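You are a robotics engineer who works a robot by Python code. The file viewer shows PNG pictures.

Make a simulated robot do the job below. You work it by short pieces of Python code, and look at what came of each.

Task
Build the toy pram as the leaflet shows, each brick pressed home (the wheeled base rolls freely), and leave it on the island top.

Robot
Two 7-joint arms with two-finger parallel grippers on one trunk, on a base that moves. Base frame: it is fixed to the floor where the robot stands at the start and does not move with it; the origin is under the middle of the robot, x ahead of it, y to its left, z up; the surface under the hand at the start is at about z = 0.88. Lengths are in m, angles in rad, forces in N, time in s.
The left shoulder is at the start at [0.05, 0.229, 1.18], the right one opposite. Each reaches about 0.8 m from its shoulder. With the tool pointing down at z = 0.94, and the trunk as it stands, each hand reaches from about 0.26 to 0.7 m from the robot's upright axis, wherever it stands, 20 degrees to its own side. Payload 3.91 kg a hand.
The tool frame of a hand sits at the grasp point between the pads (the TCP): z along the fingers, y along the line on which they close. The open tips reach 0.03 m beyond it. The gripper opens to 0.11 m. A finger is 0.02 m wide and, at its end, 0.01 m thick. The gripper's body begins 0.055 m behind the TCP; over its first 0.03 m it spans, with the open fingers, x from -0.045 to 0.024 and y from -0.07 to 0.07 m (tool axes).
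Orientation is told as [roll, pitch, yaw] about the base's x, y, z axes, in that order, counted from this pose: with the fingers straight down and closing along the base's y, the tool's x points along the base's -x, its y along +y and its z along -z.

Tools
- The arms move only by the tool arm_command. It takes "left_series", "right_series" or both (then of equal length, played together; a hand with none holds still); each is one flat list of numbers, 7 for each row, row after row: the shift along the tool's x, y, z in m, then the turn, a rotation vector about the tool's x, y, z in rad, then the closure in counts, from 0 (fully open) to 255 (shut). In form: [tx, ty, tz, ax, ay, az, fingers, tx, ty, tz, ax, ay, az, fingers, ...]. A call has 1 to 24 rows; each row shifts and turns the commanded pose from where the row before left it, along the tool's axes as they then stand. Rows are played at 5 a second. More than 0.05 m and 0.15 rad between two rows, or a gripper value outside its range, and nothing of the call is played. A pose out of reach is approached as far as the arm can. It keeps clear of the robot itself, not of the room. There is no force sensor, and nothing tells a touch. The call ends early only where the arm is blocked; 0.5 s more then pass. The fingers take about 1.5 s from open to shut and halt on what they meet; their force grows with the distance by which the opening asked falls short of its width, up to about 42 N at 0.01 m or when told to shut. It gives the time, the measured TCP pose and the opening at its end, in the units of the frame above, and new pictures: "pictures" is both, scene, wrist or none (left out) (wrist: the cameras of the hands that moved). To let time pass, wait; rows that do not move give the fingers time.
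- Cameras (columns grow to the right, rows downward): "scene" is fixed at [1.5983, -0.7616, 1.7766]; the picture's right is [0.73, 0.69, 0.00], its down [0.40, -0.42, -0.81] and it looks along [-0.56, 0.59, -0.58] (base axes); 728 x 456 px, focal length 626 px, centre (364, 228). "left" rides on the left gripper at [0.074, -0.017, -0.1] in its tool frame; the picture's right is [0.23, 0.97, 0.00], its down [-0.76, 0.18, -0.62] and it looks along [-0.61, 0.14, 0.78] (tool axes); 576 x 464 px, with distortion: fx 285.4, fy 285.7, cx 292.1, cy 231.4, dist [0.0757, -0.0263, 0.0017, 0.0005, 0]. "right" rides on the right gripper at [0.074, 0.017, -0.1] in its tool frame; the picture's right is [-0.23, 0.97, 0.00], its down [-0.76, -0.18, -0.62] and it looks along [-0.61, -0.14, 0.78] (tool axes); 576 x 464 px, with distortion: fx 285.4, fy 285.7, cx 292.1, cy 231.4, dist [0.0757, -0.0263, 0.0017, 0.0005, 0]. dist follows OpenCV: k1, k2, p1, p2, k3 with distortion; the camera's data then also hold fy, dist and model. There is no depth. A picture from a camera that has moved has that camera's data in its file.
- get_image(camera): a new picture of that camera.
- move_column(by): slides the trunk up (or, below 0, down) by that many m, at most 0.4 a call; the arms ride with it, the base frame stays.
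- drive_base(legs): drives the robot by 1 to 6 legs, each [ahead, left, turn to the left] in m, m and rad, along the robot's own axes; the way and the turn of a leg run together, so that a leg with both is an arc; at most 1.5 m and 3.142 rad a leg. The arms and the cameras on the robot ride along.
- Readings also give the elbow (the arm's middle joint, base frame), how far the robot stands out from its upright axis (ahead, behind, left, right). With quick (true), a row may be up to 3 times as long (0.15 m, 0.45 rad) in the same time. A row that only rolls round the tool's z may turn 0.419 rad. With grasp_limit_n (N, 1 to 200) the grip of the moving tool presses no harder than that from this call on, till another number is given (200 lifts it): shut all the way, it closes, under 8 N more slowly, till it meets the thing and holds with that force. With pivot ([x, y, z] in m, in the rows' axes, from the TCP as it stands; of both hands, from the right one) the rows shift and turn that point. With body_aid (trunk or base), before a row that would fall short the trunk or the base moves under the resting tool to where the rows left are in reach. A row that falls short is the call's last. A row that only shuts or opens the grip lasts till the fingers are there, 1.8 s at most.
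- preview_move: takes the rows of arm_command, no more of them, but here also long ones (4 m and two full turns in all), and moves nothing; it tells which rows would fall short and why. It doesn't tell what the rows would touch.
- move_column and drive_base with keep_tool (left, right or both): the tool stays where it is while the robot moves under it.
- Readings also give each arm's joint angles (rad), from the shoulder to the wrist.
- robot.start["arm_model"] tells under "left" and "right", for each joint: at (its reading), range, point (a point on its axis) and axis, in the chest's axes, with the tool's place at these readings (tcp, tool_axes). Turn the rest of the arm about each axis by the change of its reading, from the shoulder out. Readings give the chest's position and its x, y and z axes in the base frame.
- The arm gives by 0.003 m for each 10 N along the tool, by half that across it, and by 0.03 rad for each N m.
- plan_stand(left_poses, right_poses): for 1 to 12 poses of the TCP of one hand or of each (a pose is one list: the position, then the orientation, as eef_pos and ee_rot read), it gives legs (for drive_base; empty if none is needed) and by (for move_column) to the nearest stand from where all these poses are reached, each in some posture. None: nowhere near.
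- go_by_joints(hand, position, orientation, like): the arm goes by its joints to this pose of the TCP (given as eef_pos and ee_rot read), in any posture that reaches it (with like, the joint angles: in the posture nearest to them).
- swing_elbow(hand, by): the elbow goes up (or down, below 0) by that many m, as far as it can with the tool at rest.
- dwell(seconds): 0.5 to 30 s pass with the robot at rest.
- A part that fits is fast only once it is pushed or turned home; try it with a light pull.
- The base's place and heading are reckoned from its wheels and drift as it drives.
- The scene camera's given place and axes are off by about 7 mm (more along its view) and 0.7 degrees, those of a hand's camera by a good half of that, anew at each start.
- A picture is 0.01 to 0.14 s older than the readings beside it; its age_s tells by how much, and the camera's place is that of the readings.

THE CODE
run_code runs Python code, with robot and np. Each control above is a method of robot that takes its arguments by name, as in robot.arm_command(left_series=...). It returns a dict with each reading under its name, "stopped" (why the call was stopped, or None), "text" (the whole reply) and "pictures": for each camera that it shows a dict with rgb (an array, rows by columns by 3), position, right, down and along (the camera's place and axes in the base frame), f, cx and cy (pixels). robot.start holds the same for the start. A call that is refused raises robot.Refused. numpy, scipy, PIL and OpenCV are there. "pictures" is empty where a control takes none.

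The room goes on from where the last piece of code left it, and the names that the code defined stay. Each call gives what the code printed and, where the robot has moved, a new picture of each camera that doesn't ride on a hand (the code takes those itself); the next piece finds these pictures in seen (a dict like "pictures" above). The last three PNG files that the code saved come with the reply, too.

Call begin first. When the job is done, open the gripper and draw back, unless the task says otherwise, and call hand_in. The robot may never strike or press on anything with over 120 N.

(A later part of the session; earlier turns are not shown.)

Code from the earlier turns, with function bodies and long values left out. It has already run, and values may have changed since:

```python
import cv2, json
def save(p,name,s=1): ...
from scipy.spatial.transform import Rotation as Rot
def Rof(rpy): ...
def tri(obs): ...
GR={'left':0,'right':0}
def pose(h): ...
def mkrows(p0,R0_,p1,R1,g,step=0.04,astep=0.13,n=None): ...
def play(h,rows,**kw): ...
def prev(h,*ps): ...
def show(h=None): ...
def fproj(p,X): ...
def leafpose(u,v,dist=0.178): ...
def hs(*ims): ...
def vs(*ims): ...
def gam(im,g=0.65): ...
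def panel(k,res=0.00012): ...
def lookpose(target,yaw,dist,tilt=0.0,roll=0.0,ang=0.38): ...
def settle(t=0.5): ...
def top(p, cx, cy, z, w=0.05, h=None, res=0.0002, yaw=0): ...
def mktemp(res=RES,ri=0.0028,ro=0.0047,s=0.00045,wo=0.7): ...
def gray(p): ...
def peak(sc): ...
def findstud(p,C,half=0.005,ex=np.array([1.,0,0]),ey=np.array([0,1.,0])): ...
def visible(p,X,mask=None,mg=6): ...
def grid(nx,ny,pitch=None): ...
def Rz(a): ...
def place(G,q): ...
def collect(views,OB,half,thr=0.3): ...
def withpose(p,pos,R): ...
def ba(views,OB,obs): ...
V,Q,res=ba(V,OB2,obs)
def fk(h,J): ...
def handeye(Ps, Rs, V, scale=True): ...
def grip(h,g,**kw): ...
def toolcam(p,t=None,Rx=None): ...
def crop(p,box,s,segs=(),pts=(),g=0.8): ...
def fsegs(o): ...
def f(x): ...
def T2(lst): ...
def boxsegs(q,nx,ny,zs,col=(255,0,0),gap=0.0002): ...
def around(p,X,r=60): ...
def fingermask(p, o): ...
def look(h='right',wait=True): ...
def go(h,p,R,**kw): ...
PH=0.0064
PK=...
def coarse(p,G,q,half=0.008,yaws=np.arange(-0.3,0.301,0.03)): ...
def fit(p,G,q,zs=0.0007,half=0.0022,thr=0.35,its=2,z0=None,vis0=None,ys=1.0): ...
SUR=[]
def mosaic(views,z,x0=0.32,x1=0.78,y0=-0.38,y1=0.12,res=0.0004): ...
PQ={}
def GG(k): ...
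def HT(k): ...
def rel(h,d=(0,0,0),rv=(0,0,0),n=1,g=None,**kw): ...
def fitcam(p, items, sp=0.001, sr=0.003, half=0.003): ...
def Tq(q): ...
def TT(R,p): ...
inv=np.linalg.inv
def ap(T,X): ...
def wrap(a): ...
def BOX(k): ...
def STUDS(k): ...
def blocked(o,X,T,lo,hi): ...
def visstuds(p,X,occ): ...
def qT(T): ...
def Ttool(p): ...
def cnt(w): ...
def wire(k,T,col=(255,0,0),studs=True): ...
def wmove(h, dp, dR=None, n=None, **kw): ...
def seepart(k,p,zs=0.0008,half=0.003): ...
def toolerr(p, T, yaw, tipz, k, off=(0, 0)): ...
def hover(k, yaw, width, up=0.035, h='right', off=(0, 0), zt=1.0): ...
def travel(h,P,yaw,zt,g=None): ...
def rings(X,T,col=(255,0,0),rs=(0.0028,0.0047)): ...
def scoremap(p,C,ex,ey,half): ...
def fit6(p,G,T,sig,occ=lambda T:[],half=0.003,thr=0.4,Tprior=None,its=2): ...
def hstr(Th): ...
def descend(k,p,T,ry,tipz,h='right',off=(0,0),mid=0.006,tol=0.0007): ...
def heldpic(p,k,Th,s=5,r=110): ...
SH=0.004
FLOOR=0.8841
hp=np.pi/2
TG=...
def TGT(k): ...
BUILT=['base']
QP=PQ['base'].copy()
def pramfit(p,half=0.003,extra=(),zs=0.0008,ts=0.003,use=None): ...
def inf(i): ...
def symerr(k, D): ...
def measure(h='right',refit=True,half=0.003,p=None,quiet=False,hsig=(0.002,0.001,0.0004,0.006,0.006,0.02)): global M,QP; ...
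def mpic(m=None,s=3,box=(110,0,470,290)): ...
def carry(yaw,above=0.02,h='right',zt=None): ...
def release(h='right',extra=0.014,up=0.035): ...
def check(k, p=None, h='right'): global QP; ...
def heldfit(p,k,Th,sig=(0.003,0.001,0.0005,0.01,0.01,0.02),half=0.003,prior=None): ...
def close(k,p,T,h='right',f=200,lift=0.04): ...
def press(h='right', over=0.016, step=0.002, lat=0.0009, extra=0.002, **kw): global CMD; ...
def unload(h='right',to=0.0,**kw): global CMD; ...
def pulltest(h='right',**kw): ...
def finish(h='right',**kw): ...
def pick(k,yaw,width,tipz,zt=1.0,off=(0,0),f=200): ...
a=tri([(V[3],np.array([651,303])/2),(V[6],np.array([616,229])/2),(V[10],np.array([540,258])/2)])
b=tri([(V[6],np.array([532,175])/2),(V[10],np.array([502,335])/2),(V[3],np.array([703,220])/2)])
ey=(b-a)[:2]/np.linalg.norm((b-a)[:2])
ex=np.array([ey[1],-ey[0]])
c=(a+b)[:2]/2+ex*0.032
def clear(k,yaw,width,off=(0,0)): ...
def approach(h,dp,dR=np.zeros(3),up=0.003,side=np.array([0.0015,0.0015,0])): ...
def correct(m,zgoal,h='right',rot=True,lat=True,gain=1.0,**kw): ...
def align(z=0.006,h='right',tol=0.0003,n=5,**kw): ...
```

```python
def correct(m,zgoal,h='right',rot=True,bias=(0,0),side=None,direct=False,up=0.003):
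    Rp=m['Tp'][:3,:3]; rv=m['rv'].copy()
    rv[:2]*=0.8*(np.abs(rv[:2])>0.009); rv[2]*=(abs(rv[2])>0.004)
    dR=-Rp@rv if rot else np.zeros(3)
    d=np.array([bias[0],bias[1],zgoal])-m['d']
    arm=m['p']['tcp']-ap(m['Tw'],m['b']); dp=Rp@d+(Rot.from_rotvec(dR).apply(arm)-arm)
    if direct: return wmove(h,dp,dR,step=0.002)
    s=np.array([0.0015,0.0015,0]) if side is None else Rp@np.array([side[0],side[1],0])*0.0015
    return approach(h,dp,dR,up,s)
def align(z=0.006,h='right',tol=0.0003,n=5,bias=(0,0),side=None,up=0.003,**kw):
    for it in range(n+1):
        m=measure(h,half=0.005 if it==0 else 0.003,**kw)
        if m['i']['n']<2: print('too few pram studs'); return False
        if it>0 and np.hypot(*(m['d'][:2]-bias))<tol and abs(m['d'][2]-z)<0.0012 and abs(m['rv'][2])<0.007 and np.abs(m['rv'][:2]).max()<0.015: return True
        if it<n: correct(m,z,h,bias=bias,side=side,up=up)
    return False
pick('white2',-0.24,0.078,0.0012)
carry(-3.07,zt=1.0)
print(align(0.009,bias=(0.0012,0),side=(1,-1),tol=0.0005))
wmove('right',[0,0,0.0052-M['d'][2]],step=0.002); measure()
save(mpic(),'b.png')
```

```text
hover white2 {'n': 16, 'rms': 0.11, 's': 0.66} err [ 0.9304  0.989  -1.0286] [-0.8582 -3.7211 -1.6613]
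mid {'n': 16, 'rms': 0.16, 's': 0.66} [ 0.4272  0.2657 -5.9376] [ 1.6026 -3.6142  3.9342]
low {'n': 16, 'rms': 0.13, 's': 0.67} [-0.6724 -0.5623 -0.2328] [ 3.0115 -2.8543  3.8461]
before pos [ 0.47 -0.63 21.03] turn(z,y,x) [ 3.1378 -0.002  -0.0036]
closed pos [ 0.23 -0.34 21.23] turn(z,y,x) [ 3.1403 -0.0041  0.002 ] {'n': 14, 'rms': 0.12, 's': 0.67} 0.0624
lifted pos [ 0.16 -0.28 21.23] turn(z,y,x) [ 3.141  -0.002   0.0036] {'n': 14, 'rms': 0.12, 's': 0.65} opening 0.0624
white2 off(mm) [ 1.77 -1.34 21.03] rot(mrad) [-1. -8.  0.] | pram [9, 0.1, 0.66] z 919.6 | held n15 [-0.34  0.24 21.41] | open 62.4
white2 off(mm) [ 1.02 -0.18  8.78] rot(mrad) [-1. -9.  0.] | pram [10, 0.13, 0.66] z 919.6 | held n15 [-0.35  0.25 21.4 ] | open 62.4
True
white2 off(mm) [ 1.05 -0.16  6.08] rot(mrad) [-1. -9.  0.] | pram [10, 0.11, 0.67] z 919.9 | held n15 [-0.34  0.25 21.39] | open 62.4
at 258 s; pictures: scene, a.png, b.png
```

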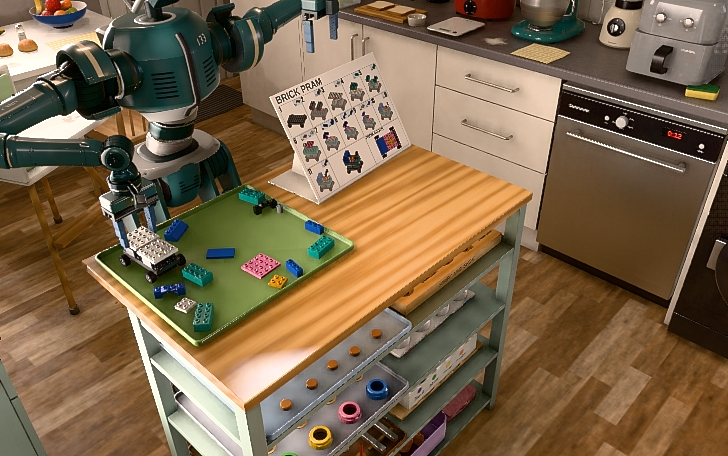

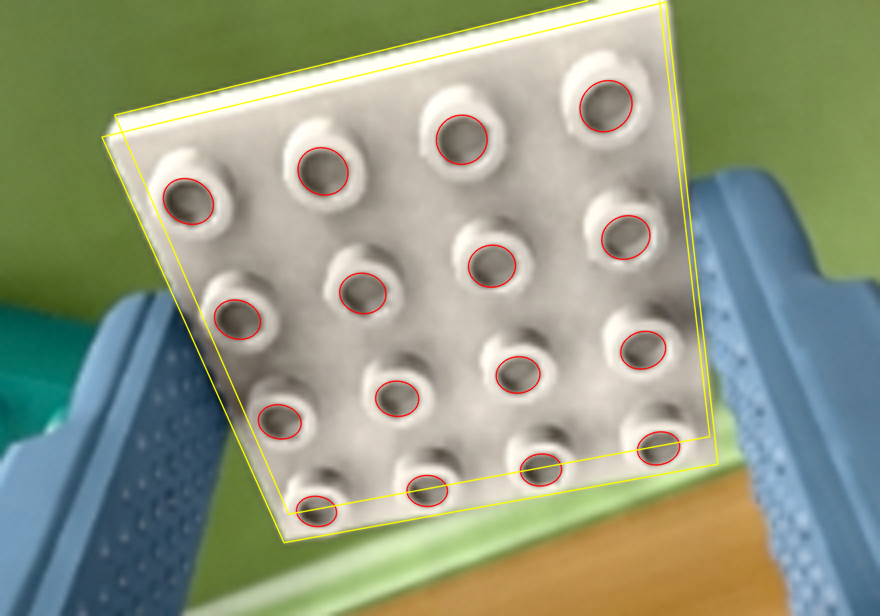

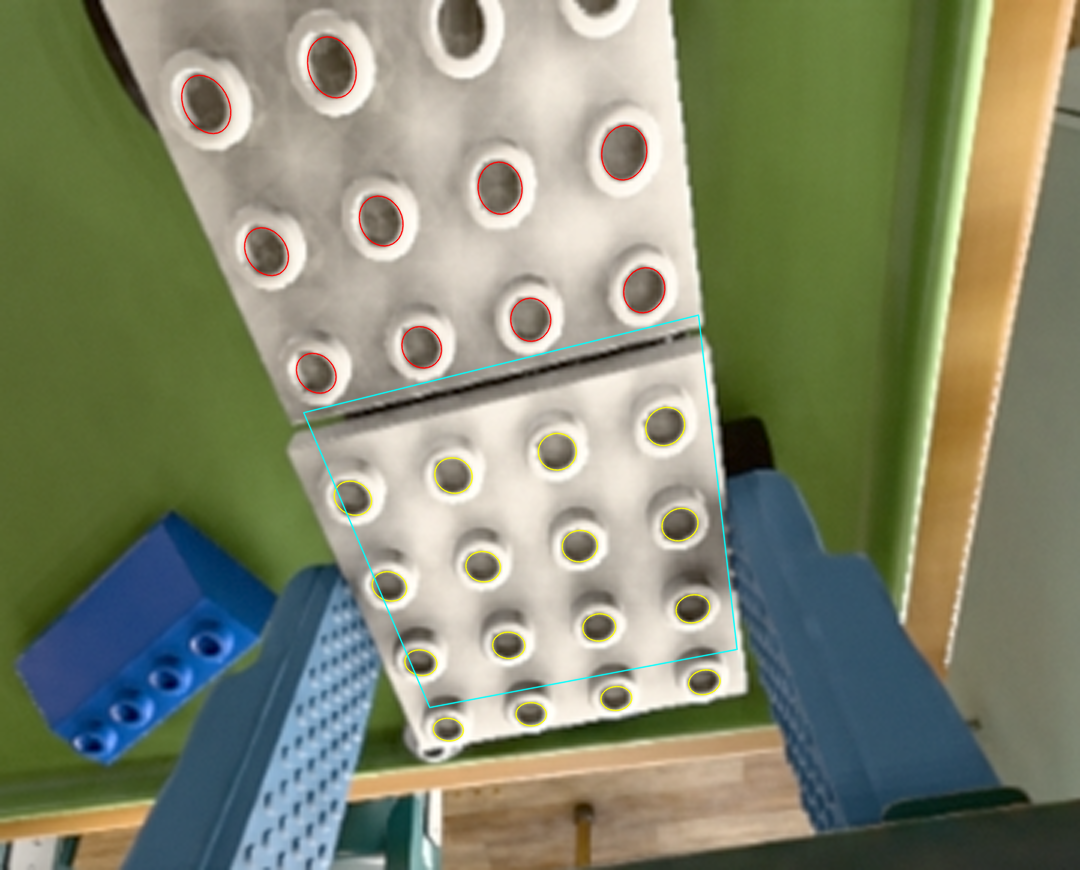

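```python
def slide(z=0.005,h='right',tol=0.0004,n=4,bias=(0,0),**kw):
    for it in range(n):
        if np.hypot(*(M['d'][:2]-bias))<tol: return True
        m=dict(M); m['d']=M['d'].copy(); m['d'][:2]=bias+(M['d'][:2]-bias)*(0.85 if it==0 else 0.6)
        correct(m,min(z,M['d'][2]),h,rot=False,direct=True,bias=bias); measure(h,**kw)
    return np.hypot(*(M['d'][:2]-bias))<tol
wmove('right',[0,0,-0.0008]); measure()
print(slide(0.0052))
if np.hypot(*M['d'][:2])<0.0006:
    ok=press(); unload()
    if ok and pulltest(): finish()
    else: save(mpic(),'b.png')
```

```text
white2 off(mm) [0.42 0.62 5.15] rot(mrad) [-1. -9. -0.] | pram [10, 0.13, 0.66] z 919.5 | held n15 [-0.34  0.25 21.4 ] | open 62.4
white2 off(mm) [0.39 0.61 5.21] rot(mrad) [-1. -9. -0.] | pram [10, 0.13, 0.66] z 919.4 | held n15 [-0.34  0.25 21.4 ] | open 62.4
white2 off(mm) [ 0.25 -0.83  5.1 ] rot(mrad) [-0. -9.  1.] | pram [10, 0.11, 0.67] z 919.9 | held n15 [-0.34  0.25 21.39] | open 62.4
white2 off(mm) [-0.34  0.07  5.03] rot(mrad) [ 0. -9.  0.] | pram [10, 0.08, 0.67] z 919.7 | held n15 [-0.34  0.25 21.4 ] | open 62.4
True
cmd 2.5 white2 off(mm) [0.19 0.   4.  ] rot(mrad) [-0. -6. -0.] | pram [10, 0.12, 0.66] z 919.4 | held n15 [-0.34  0.25 21.42] | open 62.4
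cmd 0.5 white2 off(mm) [ 0.2  -0.01  3.85] rot(mrad) [ 1. -4. -0.] | pram [10, 0.12, 0.66] z 920.5 | held n15 [-0.35  0.25 21.43] | open 62.4
cmd -1.5 white2 off(mm) [0.21 0.02 3.75] rot(mrad) [ 2. -3.  0.] | pram [10, 0.11, 0.65] z 920.6 | held n15 [-0.33  0.25 21.39] | open 62.4
cmd -3.5 white2 off(mm) [0.2  0.01 3.62] rot(mrad) [ 3. -2. -0.] | pram [10, 0.12, 0.66] z 920.6 | held n15 [-0.35  0.25 21.43] | open 62.4
cmd -5.5 white2 off(mm) [ 0.05 -0.01  3.26] rot(mrad) [2. 0. 0.] | pram [10, 0.13, 0.66] z 920.6 | held n15 [-0.35  0.24 21.43] | open 62.4
cmd -7.5 white2 off(mm) [ 0.06 -0.03  0.83] rot(mrad) [-1.  0.  0.] | pram [10, 0.1, 0.63] z 919.6 | held n15 [-0.35  0.25 21.42] | open 62.4
cmd -9.5 white2 off(mm) [ 0.04 -0.03  0.42] rot(mrad) [ 2. -1.  0.] | pram [10, 0.11, 0.63] z 919.6 | held n15 [-0.34  0.26 21.39] | open 62.4
unloaded white2 off(mm) [ 0.07 -0.1   0.65] rot(mrad) [-3. -7. -1.] | pram [10, 0.13, 0.62] z 919.6 | held n15 [-0.33  0.24 21.36] | open 62.4
pull white2 off(mm) [ 0.07 -0.03  1.1 ] rot(mrad) [ -1. -12.   0.] | pram [10, 0.16, 0.63] z 923.0 | held n15 [-0.32  0.25 21.35] | open 62.4
back white2 off(mm) [ 0.08 -0.07  0.69] rot(mrad) [-1. -8. -1.] | pram [10, 0.13, 0.63] z 919.7 | held n15 [-0.34  0.25 21.38] | open 62.4
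FAST
check white2 [ 0.17 -0.1  -0.05] [  0. -11.   0.] {'n': 16, 'rms': 0.12, 's': 0.53} pram {'n': 9, 'rms': 0.08, 's': 0.58} [ 0.4619 -0.2683  0.9197 -3.0602]
at 277 s; pictures: scene, b.png
```

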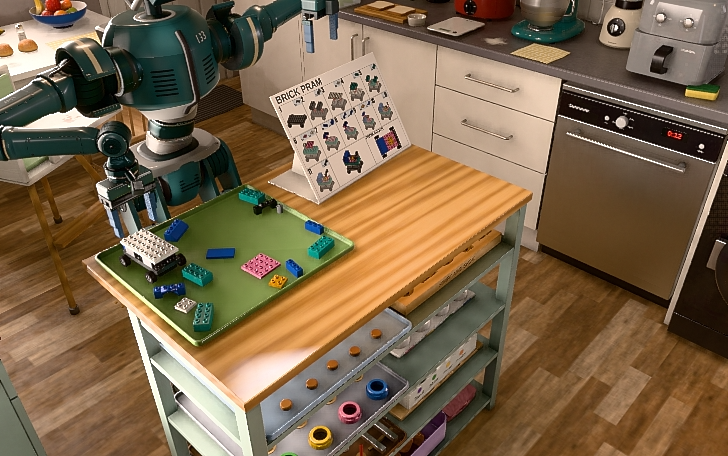

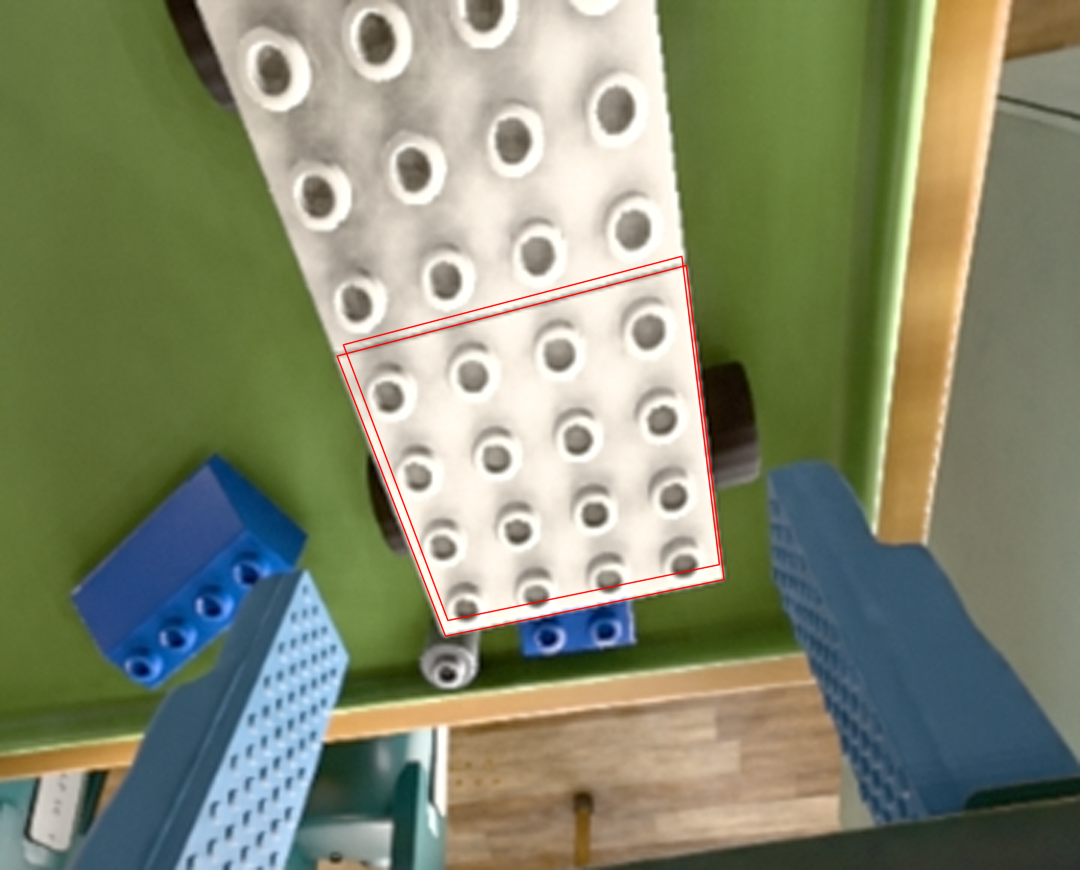

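```python
def strip(p,cx,cy,z,yaw):
    im=top(p,cx,cy,z,0.02,0.03,0.0001,yaw).copy()
    for t in range(0,600,50): cv2.line(im,(0,t),(25,t),(255,255,255)); cv2.putText(im,'%d'%(30-t//10),(28,t+5),0,0.5,(255,255,255))
    d=p['position']-[cx,cy,z]; cv2.putText(im,'d %.3f h %.3f'%(d[0]*np.cos(yaw)+d[1]*np.sin(yaw),d[2]),(150,20),0,0.6,(255,255,0))
    return im
pl=look()
save(hs(strip(SUR[8],0.345,-0.205,0.895,0),strip(SUR[9],0.345,-0.11,0.895,0),strip(pl,0.345,-0.305,0.895,0),strip(V[9],0.345,-0.305,0.895,0)),'a.png')
save(hs(strip(SUR[3],0.57,0.085,0.895,-hp),strip(SUR[2],0.55,0.085,0.895,-hp),strip(pl,0.47,-0.345,0.895,hp),strip(SUR[5],0.745,-0.2,0.895,np.pi)),'b.png')
```

```text
at 278 s; pictures: scene, a.png, b.png
```

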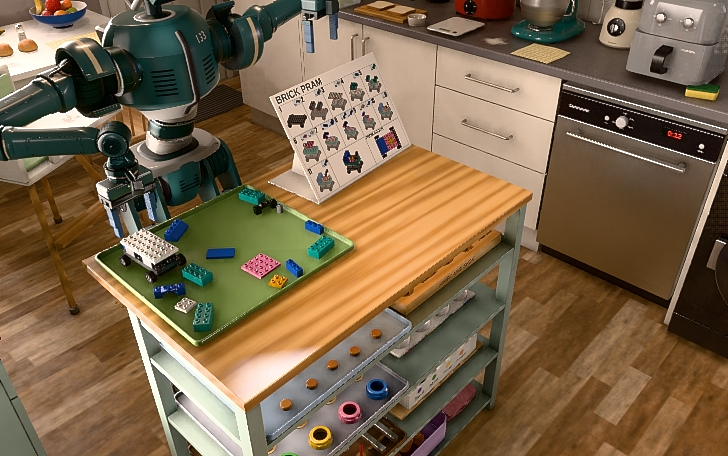

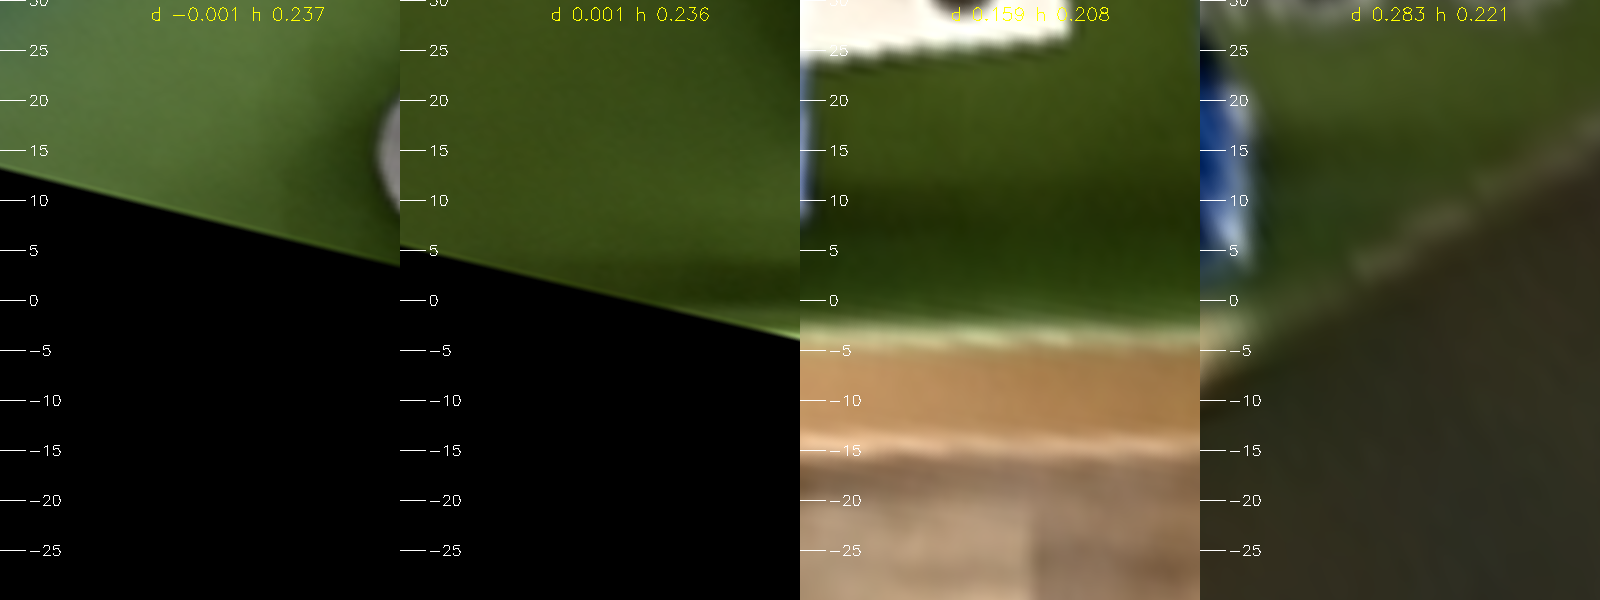

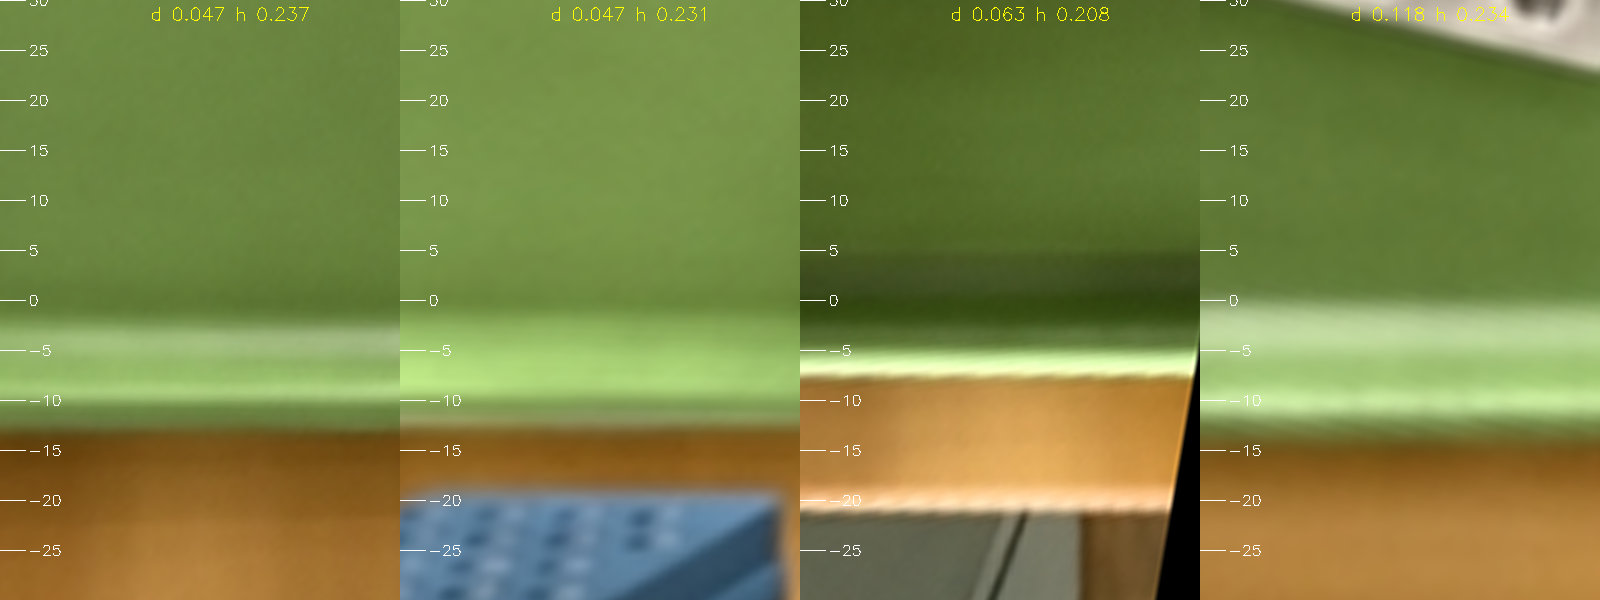

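```python
clear('teal2',0.14,0.044)
pick('teal2',0.14,0.044,0.007,zt=1.0)
carry(0.08,zt=1.01); print(align(0.006)); save(mpic(),'b.png')
```

```text
teal2 yaw 0.14 [('barch', np.float64(10.5)), ('tile', np.float64(36.1))] x 0.564..0.593 y -0.261..-0.192
hover teal2 {'n': 8, 'rms': 0.06, 's': 0.7} err [-3.4896  3.3028 -0.5375] [-3.5458  0.5528  0.6592]
mid {'n': 8, 'rms': 0.14, 's': 0.66} [-0.2393 -0.6295 -4.8434] [-3.4807 -0.4108  4.3178]
low {'n': 8, 'rms': 0.14, 's': 0.67} [ 0.5003 -0.2544 -0.2808] [9.0046 0.3692 3.7374]
before pos [-0.47 -0.19 14.08] turn(z,y,x) [ 3.1379 -0.0009 -0.009 ]
closed pos [-0.43 -0.39 14.14] turn(z,y,x) [-3.1415 -0.0018 -0.0075] {'n': 7, 'rms': 0.21, 's': 0.63} 0.0304
lifted pos [-0.4  -0.39 14.14] turn(z,y,x) [-3.1409 -0.0008 -0.0081] {'n': 7, 'rms': 0.17, 's': 0.61} opening 0.0304
teal2 off(mm) [ 0.31 -1.1  22.31] rot(mrad) [-12.   7.   7.] | pram [13, 0.12, 0.63] z 919.5 | held n7 [-0.3  -0.53 13.97] | open 30.4
teal2 off(mm) [0.52 0.47 5.4 ] rot(mrad) [-3. -4. -4.] | pram [11, 0.14, 0.63] z 919.8 | held n6 [-0.31 -0.6  14.04] | open 30.4
teal2 off(mm) [-0.59  0.62  6.36] rot(mrad) [-3. -4. -4.] | pram [11, 0.14, 0.57] z 919.7 | held n6 [-0.32 -0.59 14.06] | open 30.4
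teal2 off(mm) [ 0.4  -0.13  5.27] rot(mrad) [-4. -4. -5.] | pram [11, 0.16, 0.63] z 920.5 | held n6 [-0.3  -0.6  14.03] | open 30.4
teal2 off(mm) [-0.44  0.49  6.69] rot(mrad) [-4. -3.  5.] | pram [11, 0.13, 0.62] z 920.0 | held n6 [-0.29 -0.59 14.03] | open 30.4
teal2 off(mm) [-0.14  0.44  5.34] rot(mrad) [-1. -2. -4.] | pram [11, 0.13, 0.62] z 920.4 | held n6 [-0.31 -0.59 14.03] | open 30.4
False
at 303 s; pictures: scene, a.png, b.png
```

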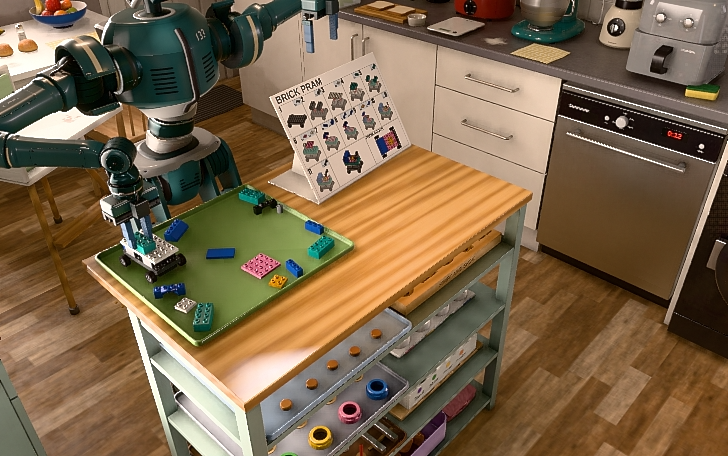

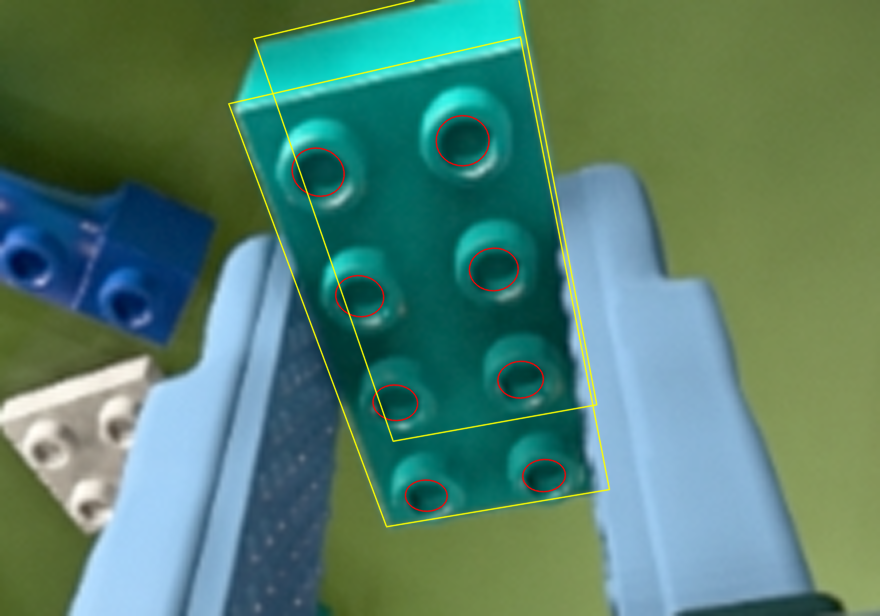

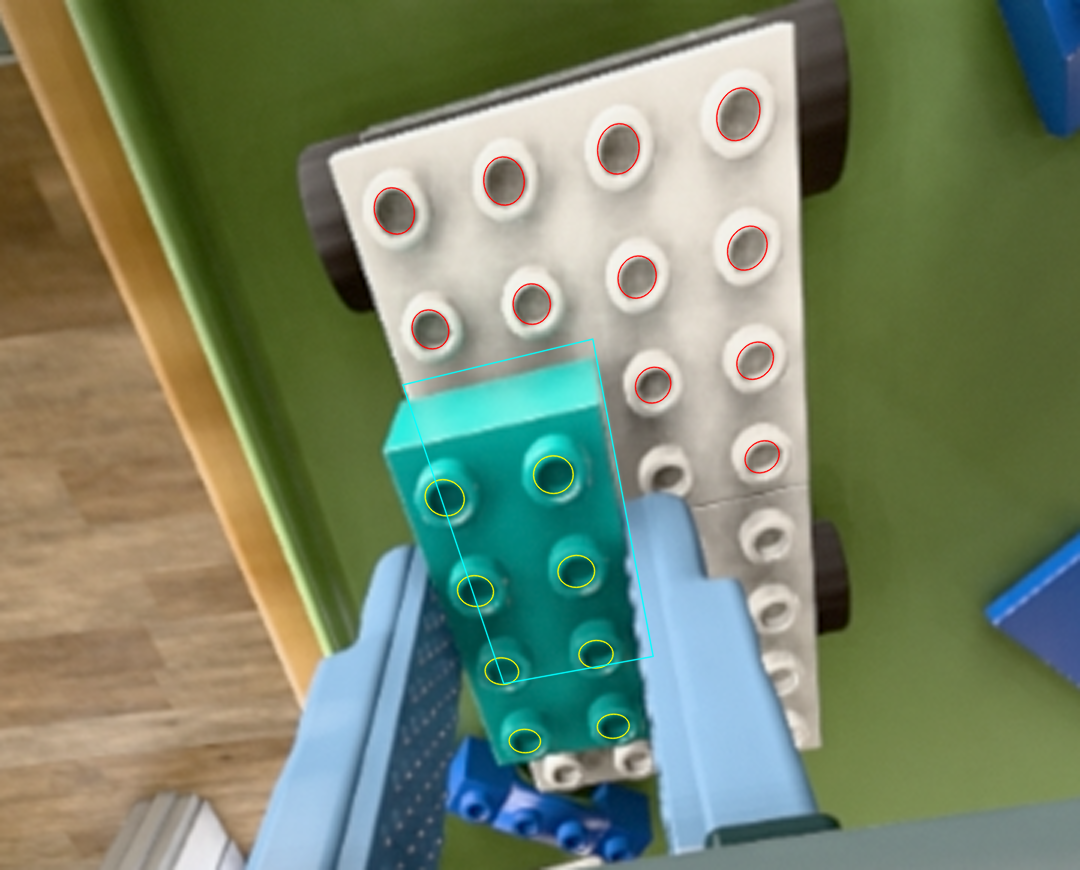

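```python
def seat(**kw):
    ok=press(**kw); kw.pop('over',0);kw.pop('step',0);kw.pop('extra',0);kw.pop('lat',0); unload(to=0.0 if ok else 0.006,**kw)
    if ok and pulltest(**kw): finish(); return True
    save(mpic(),'b.png'); return False
seat()
```

```text
cmd 2.5 teal2 off(mm) [0.25 0.21 3.78] rot(mrad) [-0. -3. -4.] | pram [11, 0.14, 0.6] z 920.3 | held n6 [-0.31 -0.61 14.05] | open 30.4
cmd 0.5 teal2 off(mm) [0.25 0.19 3.8 ] rot(mrad) [ 1. -1. -4.] | pram [11, 0.14, 0.62] z 920.1 | held n6 [-0.32 -0.61 14.06] | open 30.4
cmd -1.5 teal2 off(mm) [0.22 0.19 3.57] rot(mrad) [ 1.  2. -4.] | pram [11, 0.14, 0.62] z 919.1 | held n6 [-0.33 -0.61 14.09] | open 30.4
cmd -3.5 teal2 off(mm) [0.26 0.2  3.47] rot(mrad) [ 2.  4. -4.] | pram [11, 0.14, 0.62] z 919.3 | held n6 [-0.31 -0.61 14.06] | open 30.4
cmd -5.5 teal2 off(mm) [0.25 0.17 1.59] rot(mrad) [ 0.  3. -3.] | pram [11, 0.17, 0.62] z 920.5 | held n6 [-0.31 -0.61 14.05] | open 30.4
cmd -7.5 teal2 off(mm) [0.19 0.08 0.3 ] rot(mrad) [-1.  2. -1.] | pram [12, 0.17, 0.62] z 920.2 | held n6 [-0.31 -0.59 14.03] | open 30.4
cmd -9.5 teal2 off(mm) [0.17 0.1  0.23] rot(mrad) [-1.  2. -2.] | pram [12, 0.15, 0.62] z 920.2 | held n6 [-0.34 -0.6  14.07] | open 30.4
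unloaded teal2 off(mm) [0.21 0.11 0.31] rot(mrad) [-1. -2. -2.] | pram [12, 0.15, 0.63] z 920.6 | held n6 [-0.34 -0.6  14.07] | open 30.4
pull teal2 off(mm) [0.25 0.1  0.44] rot(mrad) [-3. -3. -2.] | pram [12, 0.15, 0.63] z 922.0 | held n6 [-0.34 -0.59 14.05] | open 30.4
back teal2 off(mm) [0.18 0.07 0.3 ] rot(mrad) [-3.  1. -1.] | pram [12, 0.17, 0.62] z 920.4 | held n6 [-0.33 -0.58 14.03] | open 30.4
FAST
check teal2 [0.09 0.08 0.19] [ 3. -6. -3.] {'n': 8, 'rms': 0.06, 's': 0.65} pram {'n': 14, 'rms': 0.16, 's': 0.63} [ 0.4611 -0.268   0.9205 -3.0637]
at 318 s; pictures: scene, b.png
```

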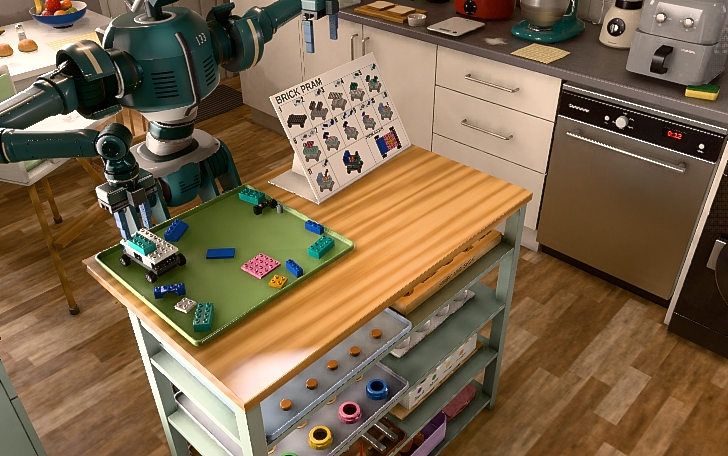

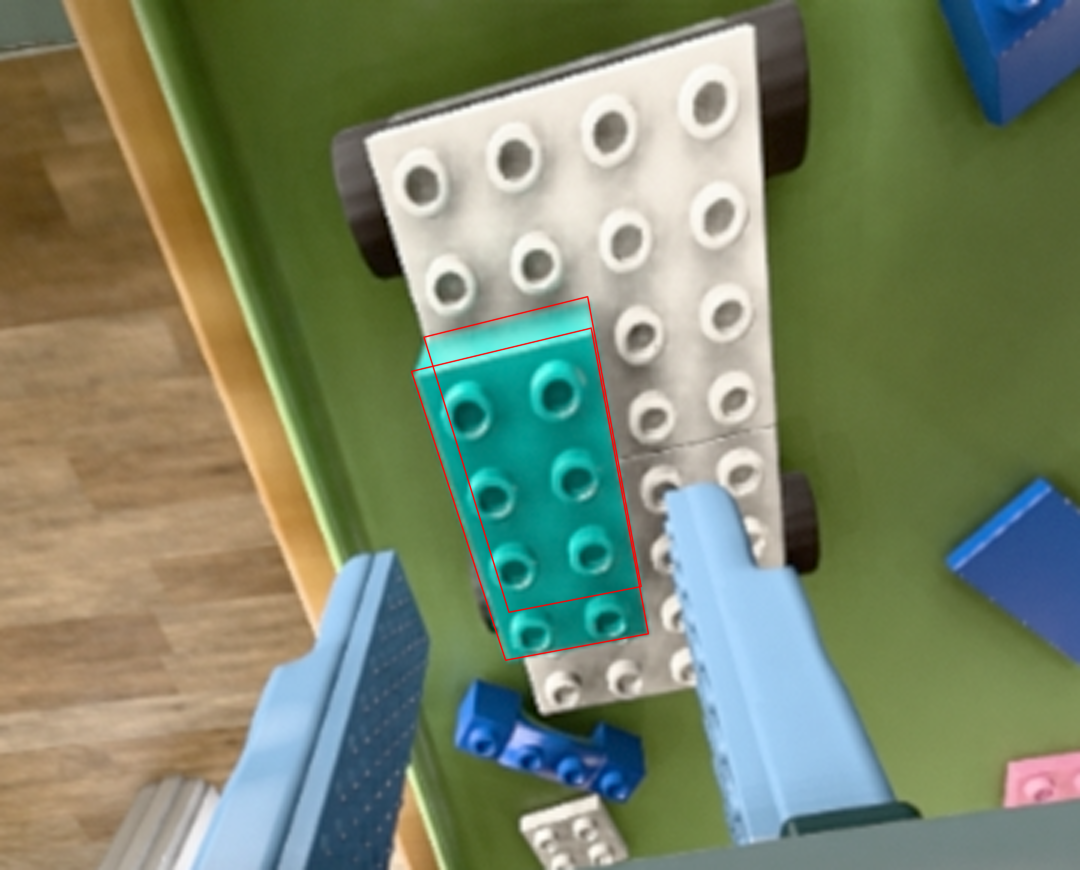

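```python
TG['teal4'],TG['teal1']=TG['teal1'],TG['teal4']
clear('teal4',0.18,0.076)
t=prev('right',([0.706,0.03,1.01],[0,0,0.18]),([0.706,0.03,0.92],[0,0,0.18]))
if 'every row' in t:
    pick('teal4',0.18,0.076,0.007,zt=1.01)
    carry(-4.63,above=0.03,zt=1.03); show('right')
    print(align(0.025,bias=(0,-0.0013),side=(-1,-1),tol=0.0006,n=3)); save(mpic(),'b.png')
```

```text
teal4 yaw 0.18 [('b13b', np.float64(28.2)), ('b13a', np.float64(34.4))] x 0.687..0.724 y -0.020..0.081
every row is in reach
hover teal4 {'n': 8, 'rms': 0.09, 's': 0.65} err [ 0.7283  1.11   -0.6081] [-2.3031  0.8644 -0.085 ]
mid {'n': 8, 'rms': 0.07, 's': 0.63} [-0.8923 -0.4023 -6.5352] [-2.6188  1.0314  2.4275]
low {'n': 8, 'rms': 0.12, 's': 0.62} [-0.1282 -0.1138  0.5936] [ 3.9729 -6.5338  0.5936]
before pos [ 0.05 -0.05 13.21] turn(z,y,x) [ 1.5702 -0.0071 -0.0027]
closed pos [ 0.09 -0.32 13.32] turn(z,y,x) [ 1.57   -0.0077 -0.0034] {'n': 6, 'rms': 0.09, 's': 0.62} 0.0622
lifted pos [ 0.02 -0.29 13.36] turn(z,y,x) [ 1.5713 -0.0066 -0.0022] {'n': 6, 'rms': 0.09, 's': 0.57} opening 0.0622
right [0.46, -0.2524, 1.0097] [0.0, 0.001, 1.654] open 0.0622 J [1.187, 1.244, -1.234, 2.229, -1.686, 1.623, 2.449] elb [0.2692, -0.4896, 1.1832]
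t 338.0 chest [0.1092, 0.0301, 1.2253] base [0.1118, 0.0305, 0.004]
teal4 off(mm) [-0.8   0.73 30.97] rot(mrad) [-10.  -3.   8.] | pram [18, 0.17, 0.62] z 920.3 | held n6 [ 0.47  0.61 13.2 ] | open 62.2
teal4 off(mm) [ 1.03 -1.46 24.81] rot(mrad) [-1.  1. -2.] | pram [18, 0.16, 0.63] z 920.0 | held n6 [ 0.45  0.59 13.23] | open 62.2
teal4 off(mm) [-0.44 -1.29 24.05] rot(mrad) [-1.  1. -2.] | pram [18, 0.19, 0.61] z 920.7 | held n6 [ 0.42  0.59 13.29] | open 62.2
True
at 343 s; pictures: scene, a.png, b.png
```

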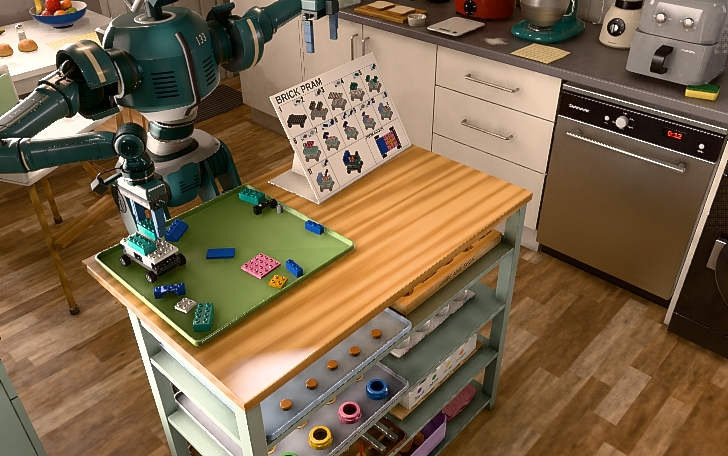

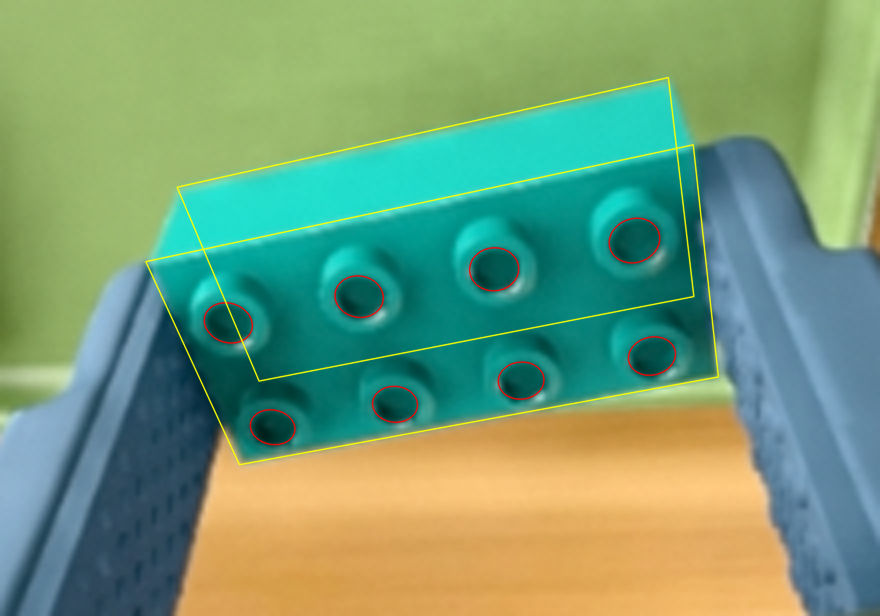

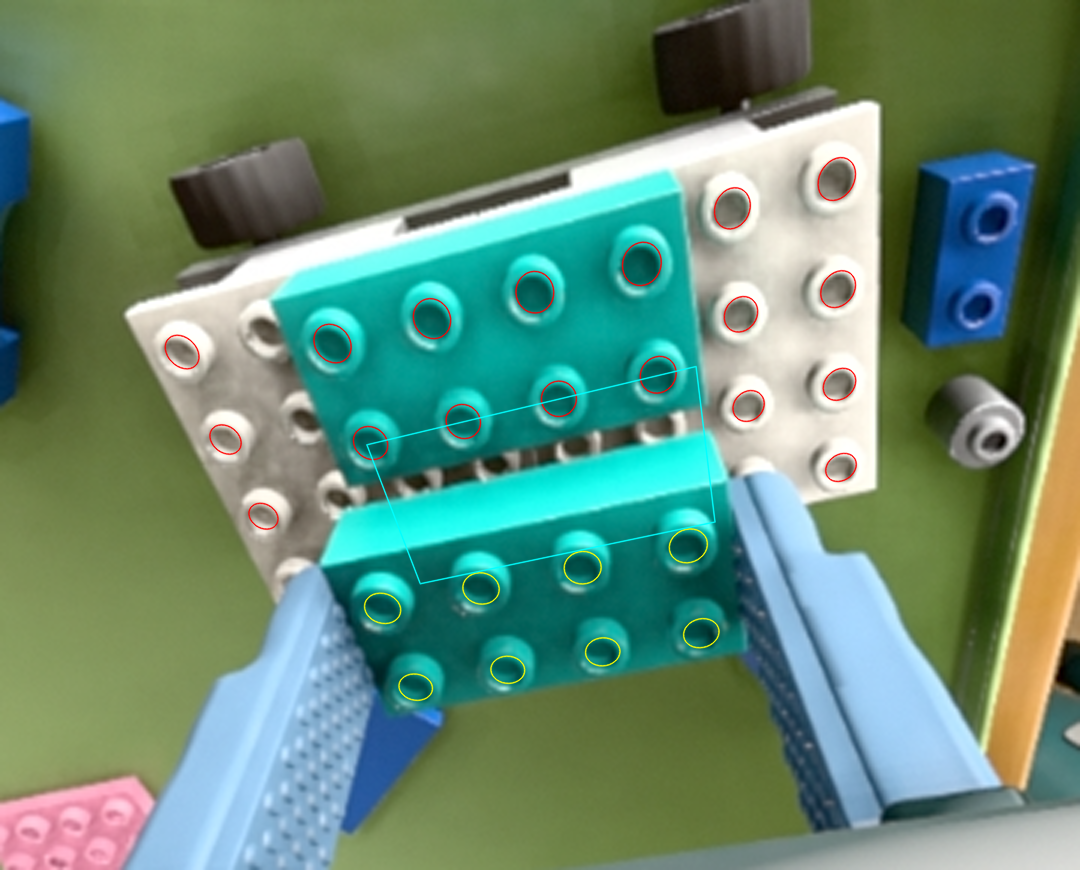

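```python
def place_adj(side,b=0.0002,z=0.0058,tol=0.0004,n=5,**kw):
    wmove('right',[0,0,0.009-M['d'][2]],step=0.004); measure(**kw)
    s=np.array(side,float)
    return align(z,bias=np.where(np.abs(s)>=1,np.sign(s)*b,0),side=side,tol=tol,n=n,**kw)
ok=place_adj((-0.9,-1)); print(ok)
if ok: seat()
```

```text
teal4 off(mm) [-0.26 -0.5   9.01] rot(mrad) [-2. -1.  0.] | pram [16, 0.22, 0.63] z 920.3 | held n6 [ 0.44  0.62 13.2 ] | open 62.2
teal4 off(mm) [-0.31 -0.52  9.09] rot(mrad) [-3.  0.  0.] | pram [16, 0.2, 0.63] z 920.3 | held n6 [ 0.44  0.62 13.19] | open 62.2
teal4 off(mm) [ 0.2  -1.26  6.41] rot(mrad) [-3. -0.  0.] | pram [16, 0.22, 0.63] z 920.2 | held n6 [ 0.4   0.6  13.25] | open 62.2
teal4 off(mm) [-0.7  -0.01  5.48] rot(mrad) [-2. -0.  2.] | pram [16, 0.25, 0.63] z 920.9 | held n6 [ 0.37  0.59 13.29] | open 62.2
teal4 off(mm) [-0.47 -0.03  6.04] rot(mrad) [-2. -1.  2.] | pram [16, 0.21, 0.63] z 920.4 | held n6 [ 0.36  0.59 13.3 ] | open 62.2
teal4 off(mm) [-0.34  0.    5.43] rot(mrad) [-2. -1.  2.] | pram [16, 0.21, 0.61] z 920.2 | held n6 [ 0.37  0.59 13.3 ] | open 62.2
True
cmd 2.5 teal4 off(mm) [ 0.22 -0.2   3.64] rot(mrad) [-1. -2.  3.] | pram [16, 0.2, 0.62] z 920.8 | held n6 [ 0.37  0.6  13.28] | open 62.2
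cmd 0.5 teal4 off(mm) [ 0.25 -0.26  3.25] rot(mrad) [-1. -0.  4.] | pram [16, 0.2, 0.62] z 920.8 | held n6 [ 0.37  0.6  13.28] | open 62.2
cmd -1.5 teal4 off(mm) [ 0.24 -0.23  3.13] rot(mrad) [0. 1. 4.] | pram [16, 0.22, 0.62] z 920.3 | held n6 [ 0.39  0.6  13.25] | open 62.2
cmd -3.5 teal4 off(mm) [ 0.23 -0.26  2.91] rot(mrad) [0. 3. 4.] | pram [16, 0.24, 0.62] z 920.5 | held n6 [ 0.39  0.6  13.25] | open 62.2
cmd -5.5 teal4 off(mm) [ 0.25 -0.26  2.69] rot(mrad) [-1.  4.  5.] | pram [16, 0.24, 0.62] z 921.0 | held n6 [ 0.38  0.6  13.26] | open 62.2
cmd -7.5 teal4 off(mm) [ 0.29 -0.18  0.95] rot(mrad) [-0.  4.  5.] | pram [16, 0.22, 0.62] z 920.6 | held n6 [ 0.42  0.61 13.22] | open 62.2
cmd -9.5 teal4 off(mm) [ 0.28 -0.24  0.39] rot(mrad) [-3.  4.  6.] | pram [16, 0.29, 0.61] z 920.0 | held n6 [ 0.39  0.6  13.23] | open 62.2
cmd -11.5 teal4 off(mm) [ 0.28 -0.26  0.19] rot(mrad) [-2.  1.  6.] | pram [16, 0.23, 0.62] z 919.6 | held n6 [ 0.38  0.6  13.24] | open 62.2
unloaded teal4 off(mm) [ 0.26 -0.29  0.24] rot(mrad) [-3.  0.  6.] | pram [16, 0.23, 0.62] z 920.6 | held n6 [ 0.36  0.59 13.26] | open 62.2
pull teal4 off(mm) [ 0.26 -0.27  0.32] rot(mrad) [-3. -1.  7.] | pram [16, 0.24, 0.62] z 922.9 | held n6 [ 0.35  0.59 13.26] | open 62.2
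back teal4 off(mm) [ 0.27 -0.26  0.19] rot(mrad) [-2. -1.  6.] | pram [16, 0.23, 0.62] z 920.2 | held n6 [ 0.37  0.6  13.25] | open 62.2
FAST
check teal4 [0.22 0.02 0.57] [ 4. -0.  1.] {'n': 8, 'rms': 0.09, 's': 0.68} pram {'n': 17, 'rms': 0.14, 's': 0.62} [ 0.4605 -0.2684  0.9201 -3.071 ]
at 368 s; pictures: scene, b.png
```

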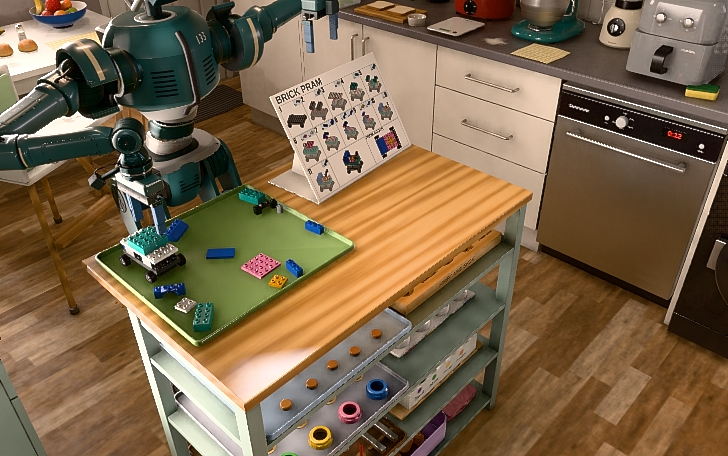

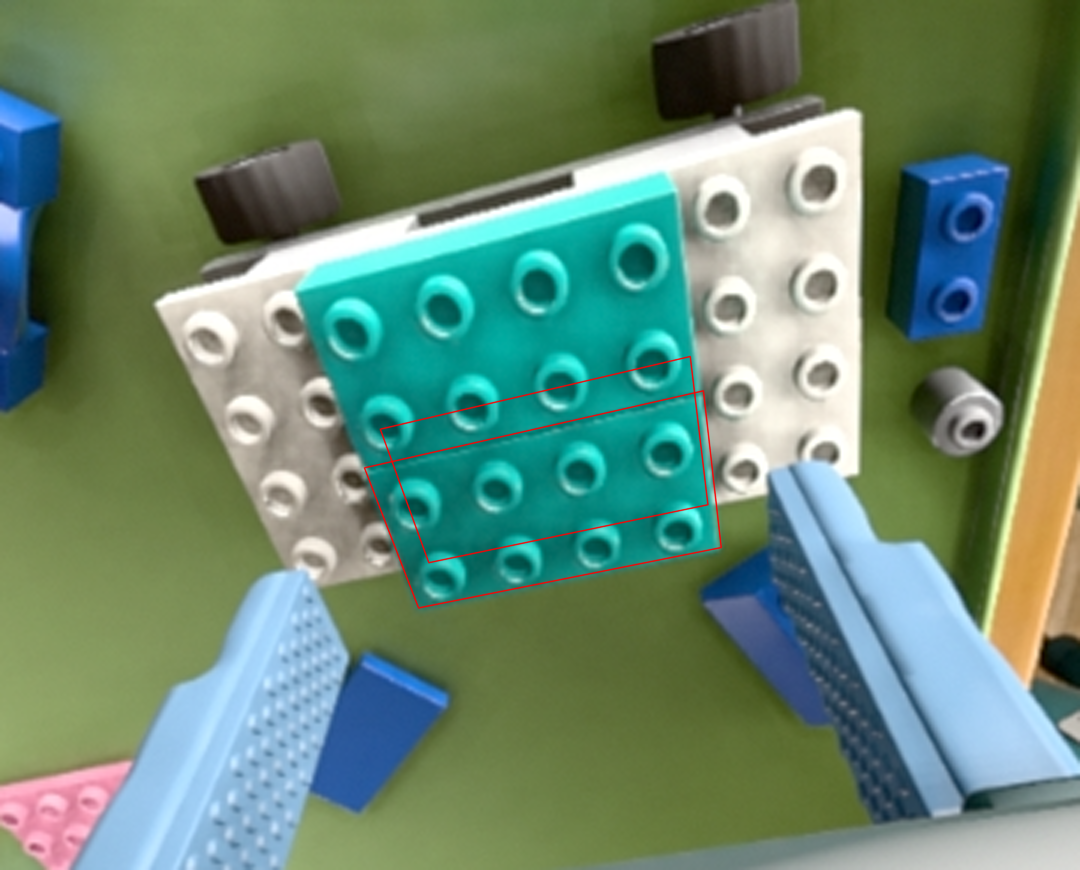

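```python
def offx(k,yaw,xo,yo=0):
    q=PQ[k]; ry=wrap(np.round((yaw-q[3])/hp)*hp) if PK[k]!='rnd' else wrap(yaw-q[3])
    return tuple((Rof([0,0,ry])@np.array([xo,yo,0]))[:2])
TG['teal3']=(-48,0,44.8,hp); TG['teal1']=(48,0,44.8,hp)
o=offx('teal3',-2.32,0.0025); clear('teal3',-2.32,0.076,o)
pick('teal3',-2.32,0.076,0.007,zt=1.02,off=o)
carry(0.07,above=0.03,zt=1.03)
print(align(0.025,bias=(-0.0015,0),side=(-1,-1),tol=0.0007,n=3))
print(place_adj((-1,-0.9))); save(mpic(),'b.png')
```

```text
teal3 yaw -2.32 [('w22', np.float64(16.0)), ('barch', np.float64(55.8))] x 0.661..0.747 y -0.336..-0.254
hover teal3 {'n': 8, 'rms': 0.19, 's': 0.59} err [ 1.4686 -1.5197  1.806 ] [-1.1412 -5.3129 -3.9485]
mid {'n': 7, 'rms': 0.1, 's': 0.58} [ 1.6369  0.6038 -6.4633] [-1.2288  4.9251  0.9005]
low {'n': 7, 'rms': 0.11, 's': 0.6} [-0.9688 -0.6244 -0.0061] [ 5.0948 -2.5473  5.6112]
low {'n': 7, 'rms': 0.13, 's': 0.59} [0.3682 0.6299 0.1621] [-1.6938 -0.7878 -2.7858]
before pos [-1.8  -0.14 13.64] turn(z,y,x) [ 1.5736 -0.0007 -0.0017]
closed pos [-1.75  0.02 13.55] turn(z,y,x) [ 1.5721 -0.0022 -0.002 ] {'n': 6, 'rms': 0.09, 's': 0.56} 0.0626
lifted pos [-1.86 -0.03 13.63] turn(z,y,x) [ 1.5706 -0.0017 -0.0027] {'n': 5, 'rms': 0.15, 's': 0.5} opening 0.0626
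teal3 off(mm) [ 3.51 -1.54 29.87] rot(mrad) [-5. -0. -8.] | pram [15, 0.17, 0.71] z 920.0 | held n6 [-0.85 -0.43 14.12] | open 62.6
teal3 off(mm) [-2.04  0.45 25.97] rot(mrad) [-3. -1. -1.] | pram [13, 0.12, 0.71] z 920.4 | held n6 [-0.84 -0.43 14.1 ] | open 62.6
teal3 off(mm) [-1.37 -0.36 25.36] rot(mrad) [-5. -2. -1.] | pram [14, 0.17, 0.71] z 920.2 | held n6 [-0.86 -0.42 14.11] | open 62.6
True
teal3 off(mm) [-1.99  0.18  7.76] rot(mrad) [-3. -1.  1.] | pram [13, 0.2, 0.69] z 920.3 | held n6 [-0.88 -0.41 14.03] | open 62.6
teal3 off(mm) [-1.98  0.18  7.88] rot(mrad) [-3. -1.  1.] | pram [13, 0.19, 0.69] z 920.3 | held n6 [-0.87 -0.41 14.01] | open 62.6
teal3 off(mm) [ 0.23 -0.64  5.93] rot(mrad) [-4. -2.  2.] | pram [14, 0.19, 0.69] z 920.4 | held n6 [-0.88 -0.41 14.  ] | open 62.6
teal3 off(mm) [0.53 0.98 6.08] rot(mrad) [-4. -1.  3.] | pram [14, 0.17, 0.7] z 920.2 | held n6 [-0.88 -0.43 14.01] | open 62.6
teal3 off(mm) [-0.82 -0.33  5.78] rot(mrad) [-4. -0.  2.] | pram [14, 0.2, 0.69] z 920.4 | held n6 [-0.9  -0.42 14.02] | open 62.6
teal3 off(mm) [-0.92 -0.48  5.61] rot(mrad) [-4. -0.  2.] | pram [14, 0.21, 0.69] z 920.4 | held n6 [-0.89 -0.43 14.01] | open 62.6
teal3 off(mm) [-0.19  0.16  5.68] rot(mrad) [-5. -1.  2.] | pram [14, 0.18, 0.69] z 920.0 | held n6 [-0.89 -0.43 14.  ] | open 62.6
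True
at 402 s; pictures: scene, a.png, b.png
```

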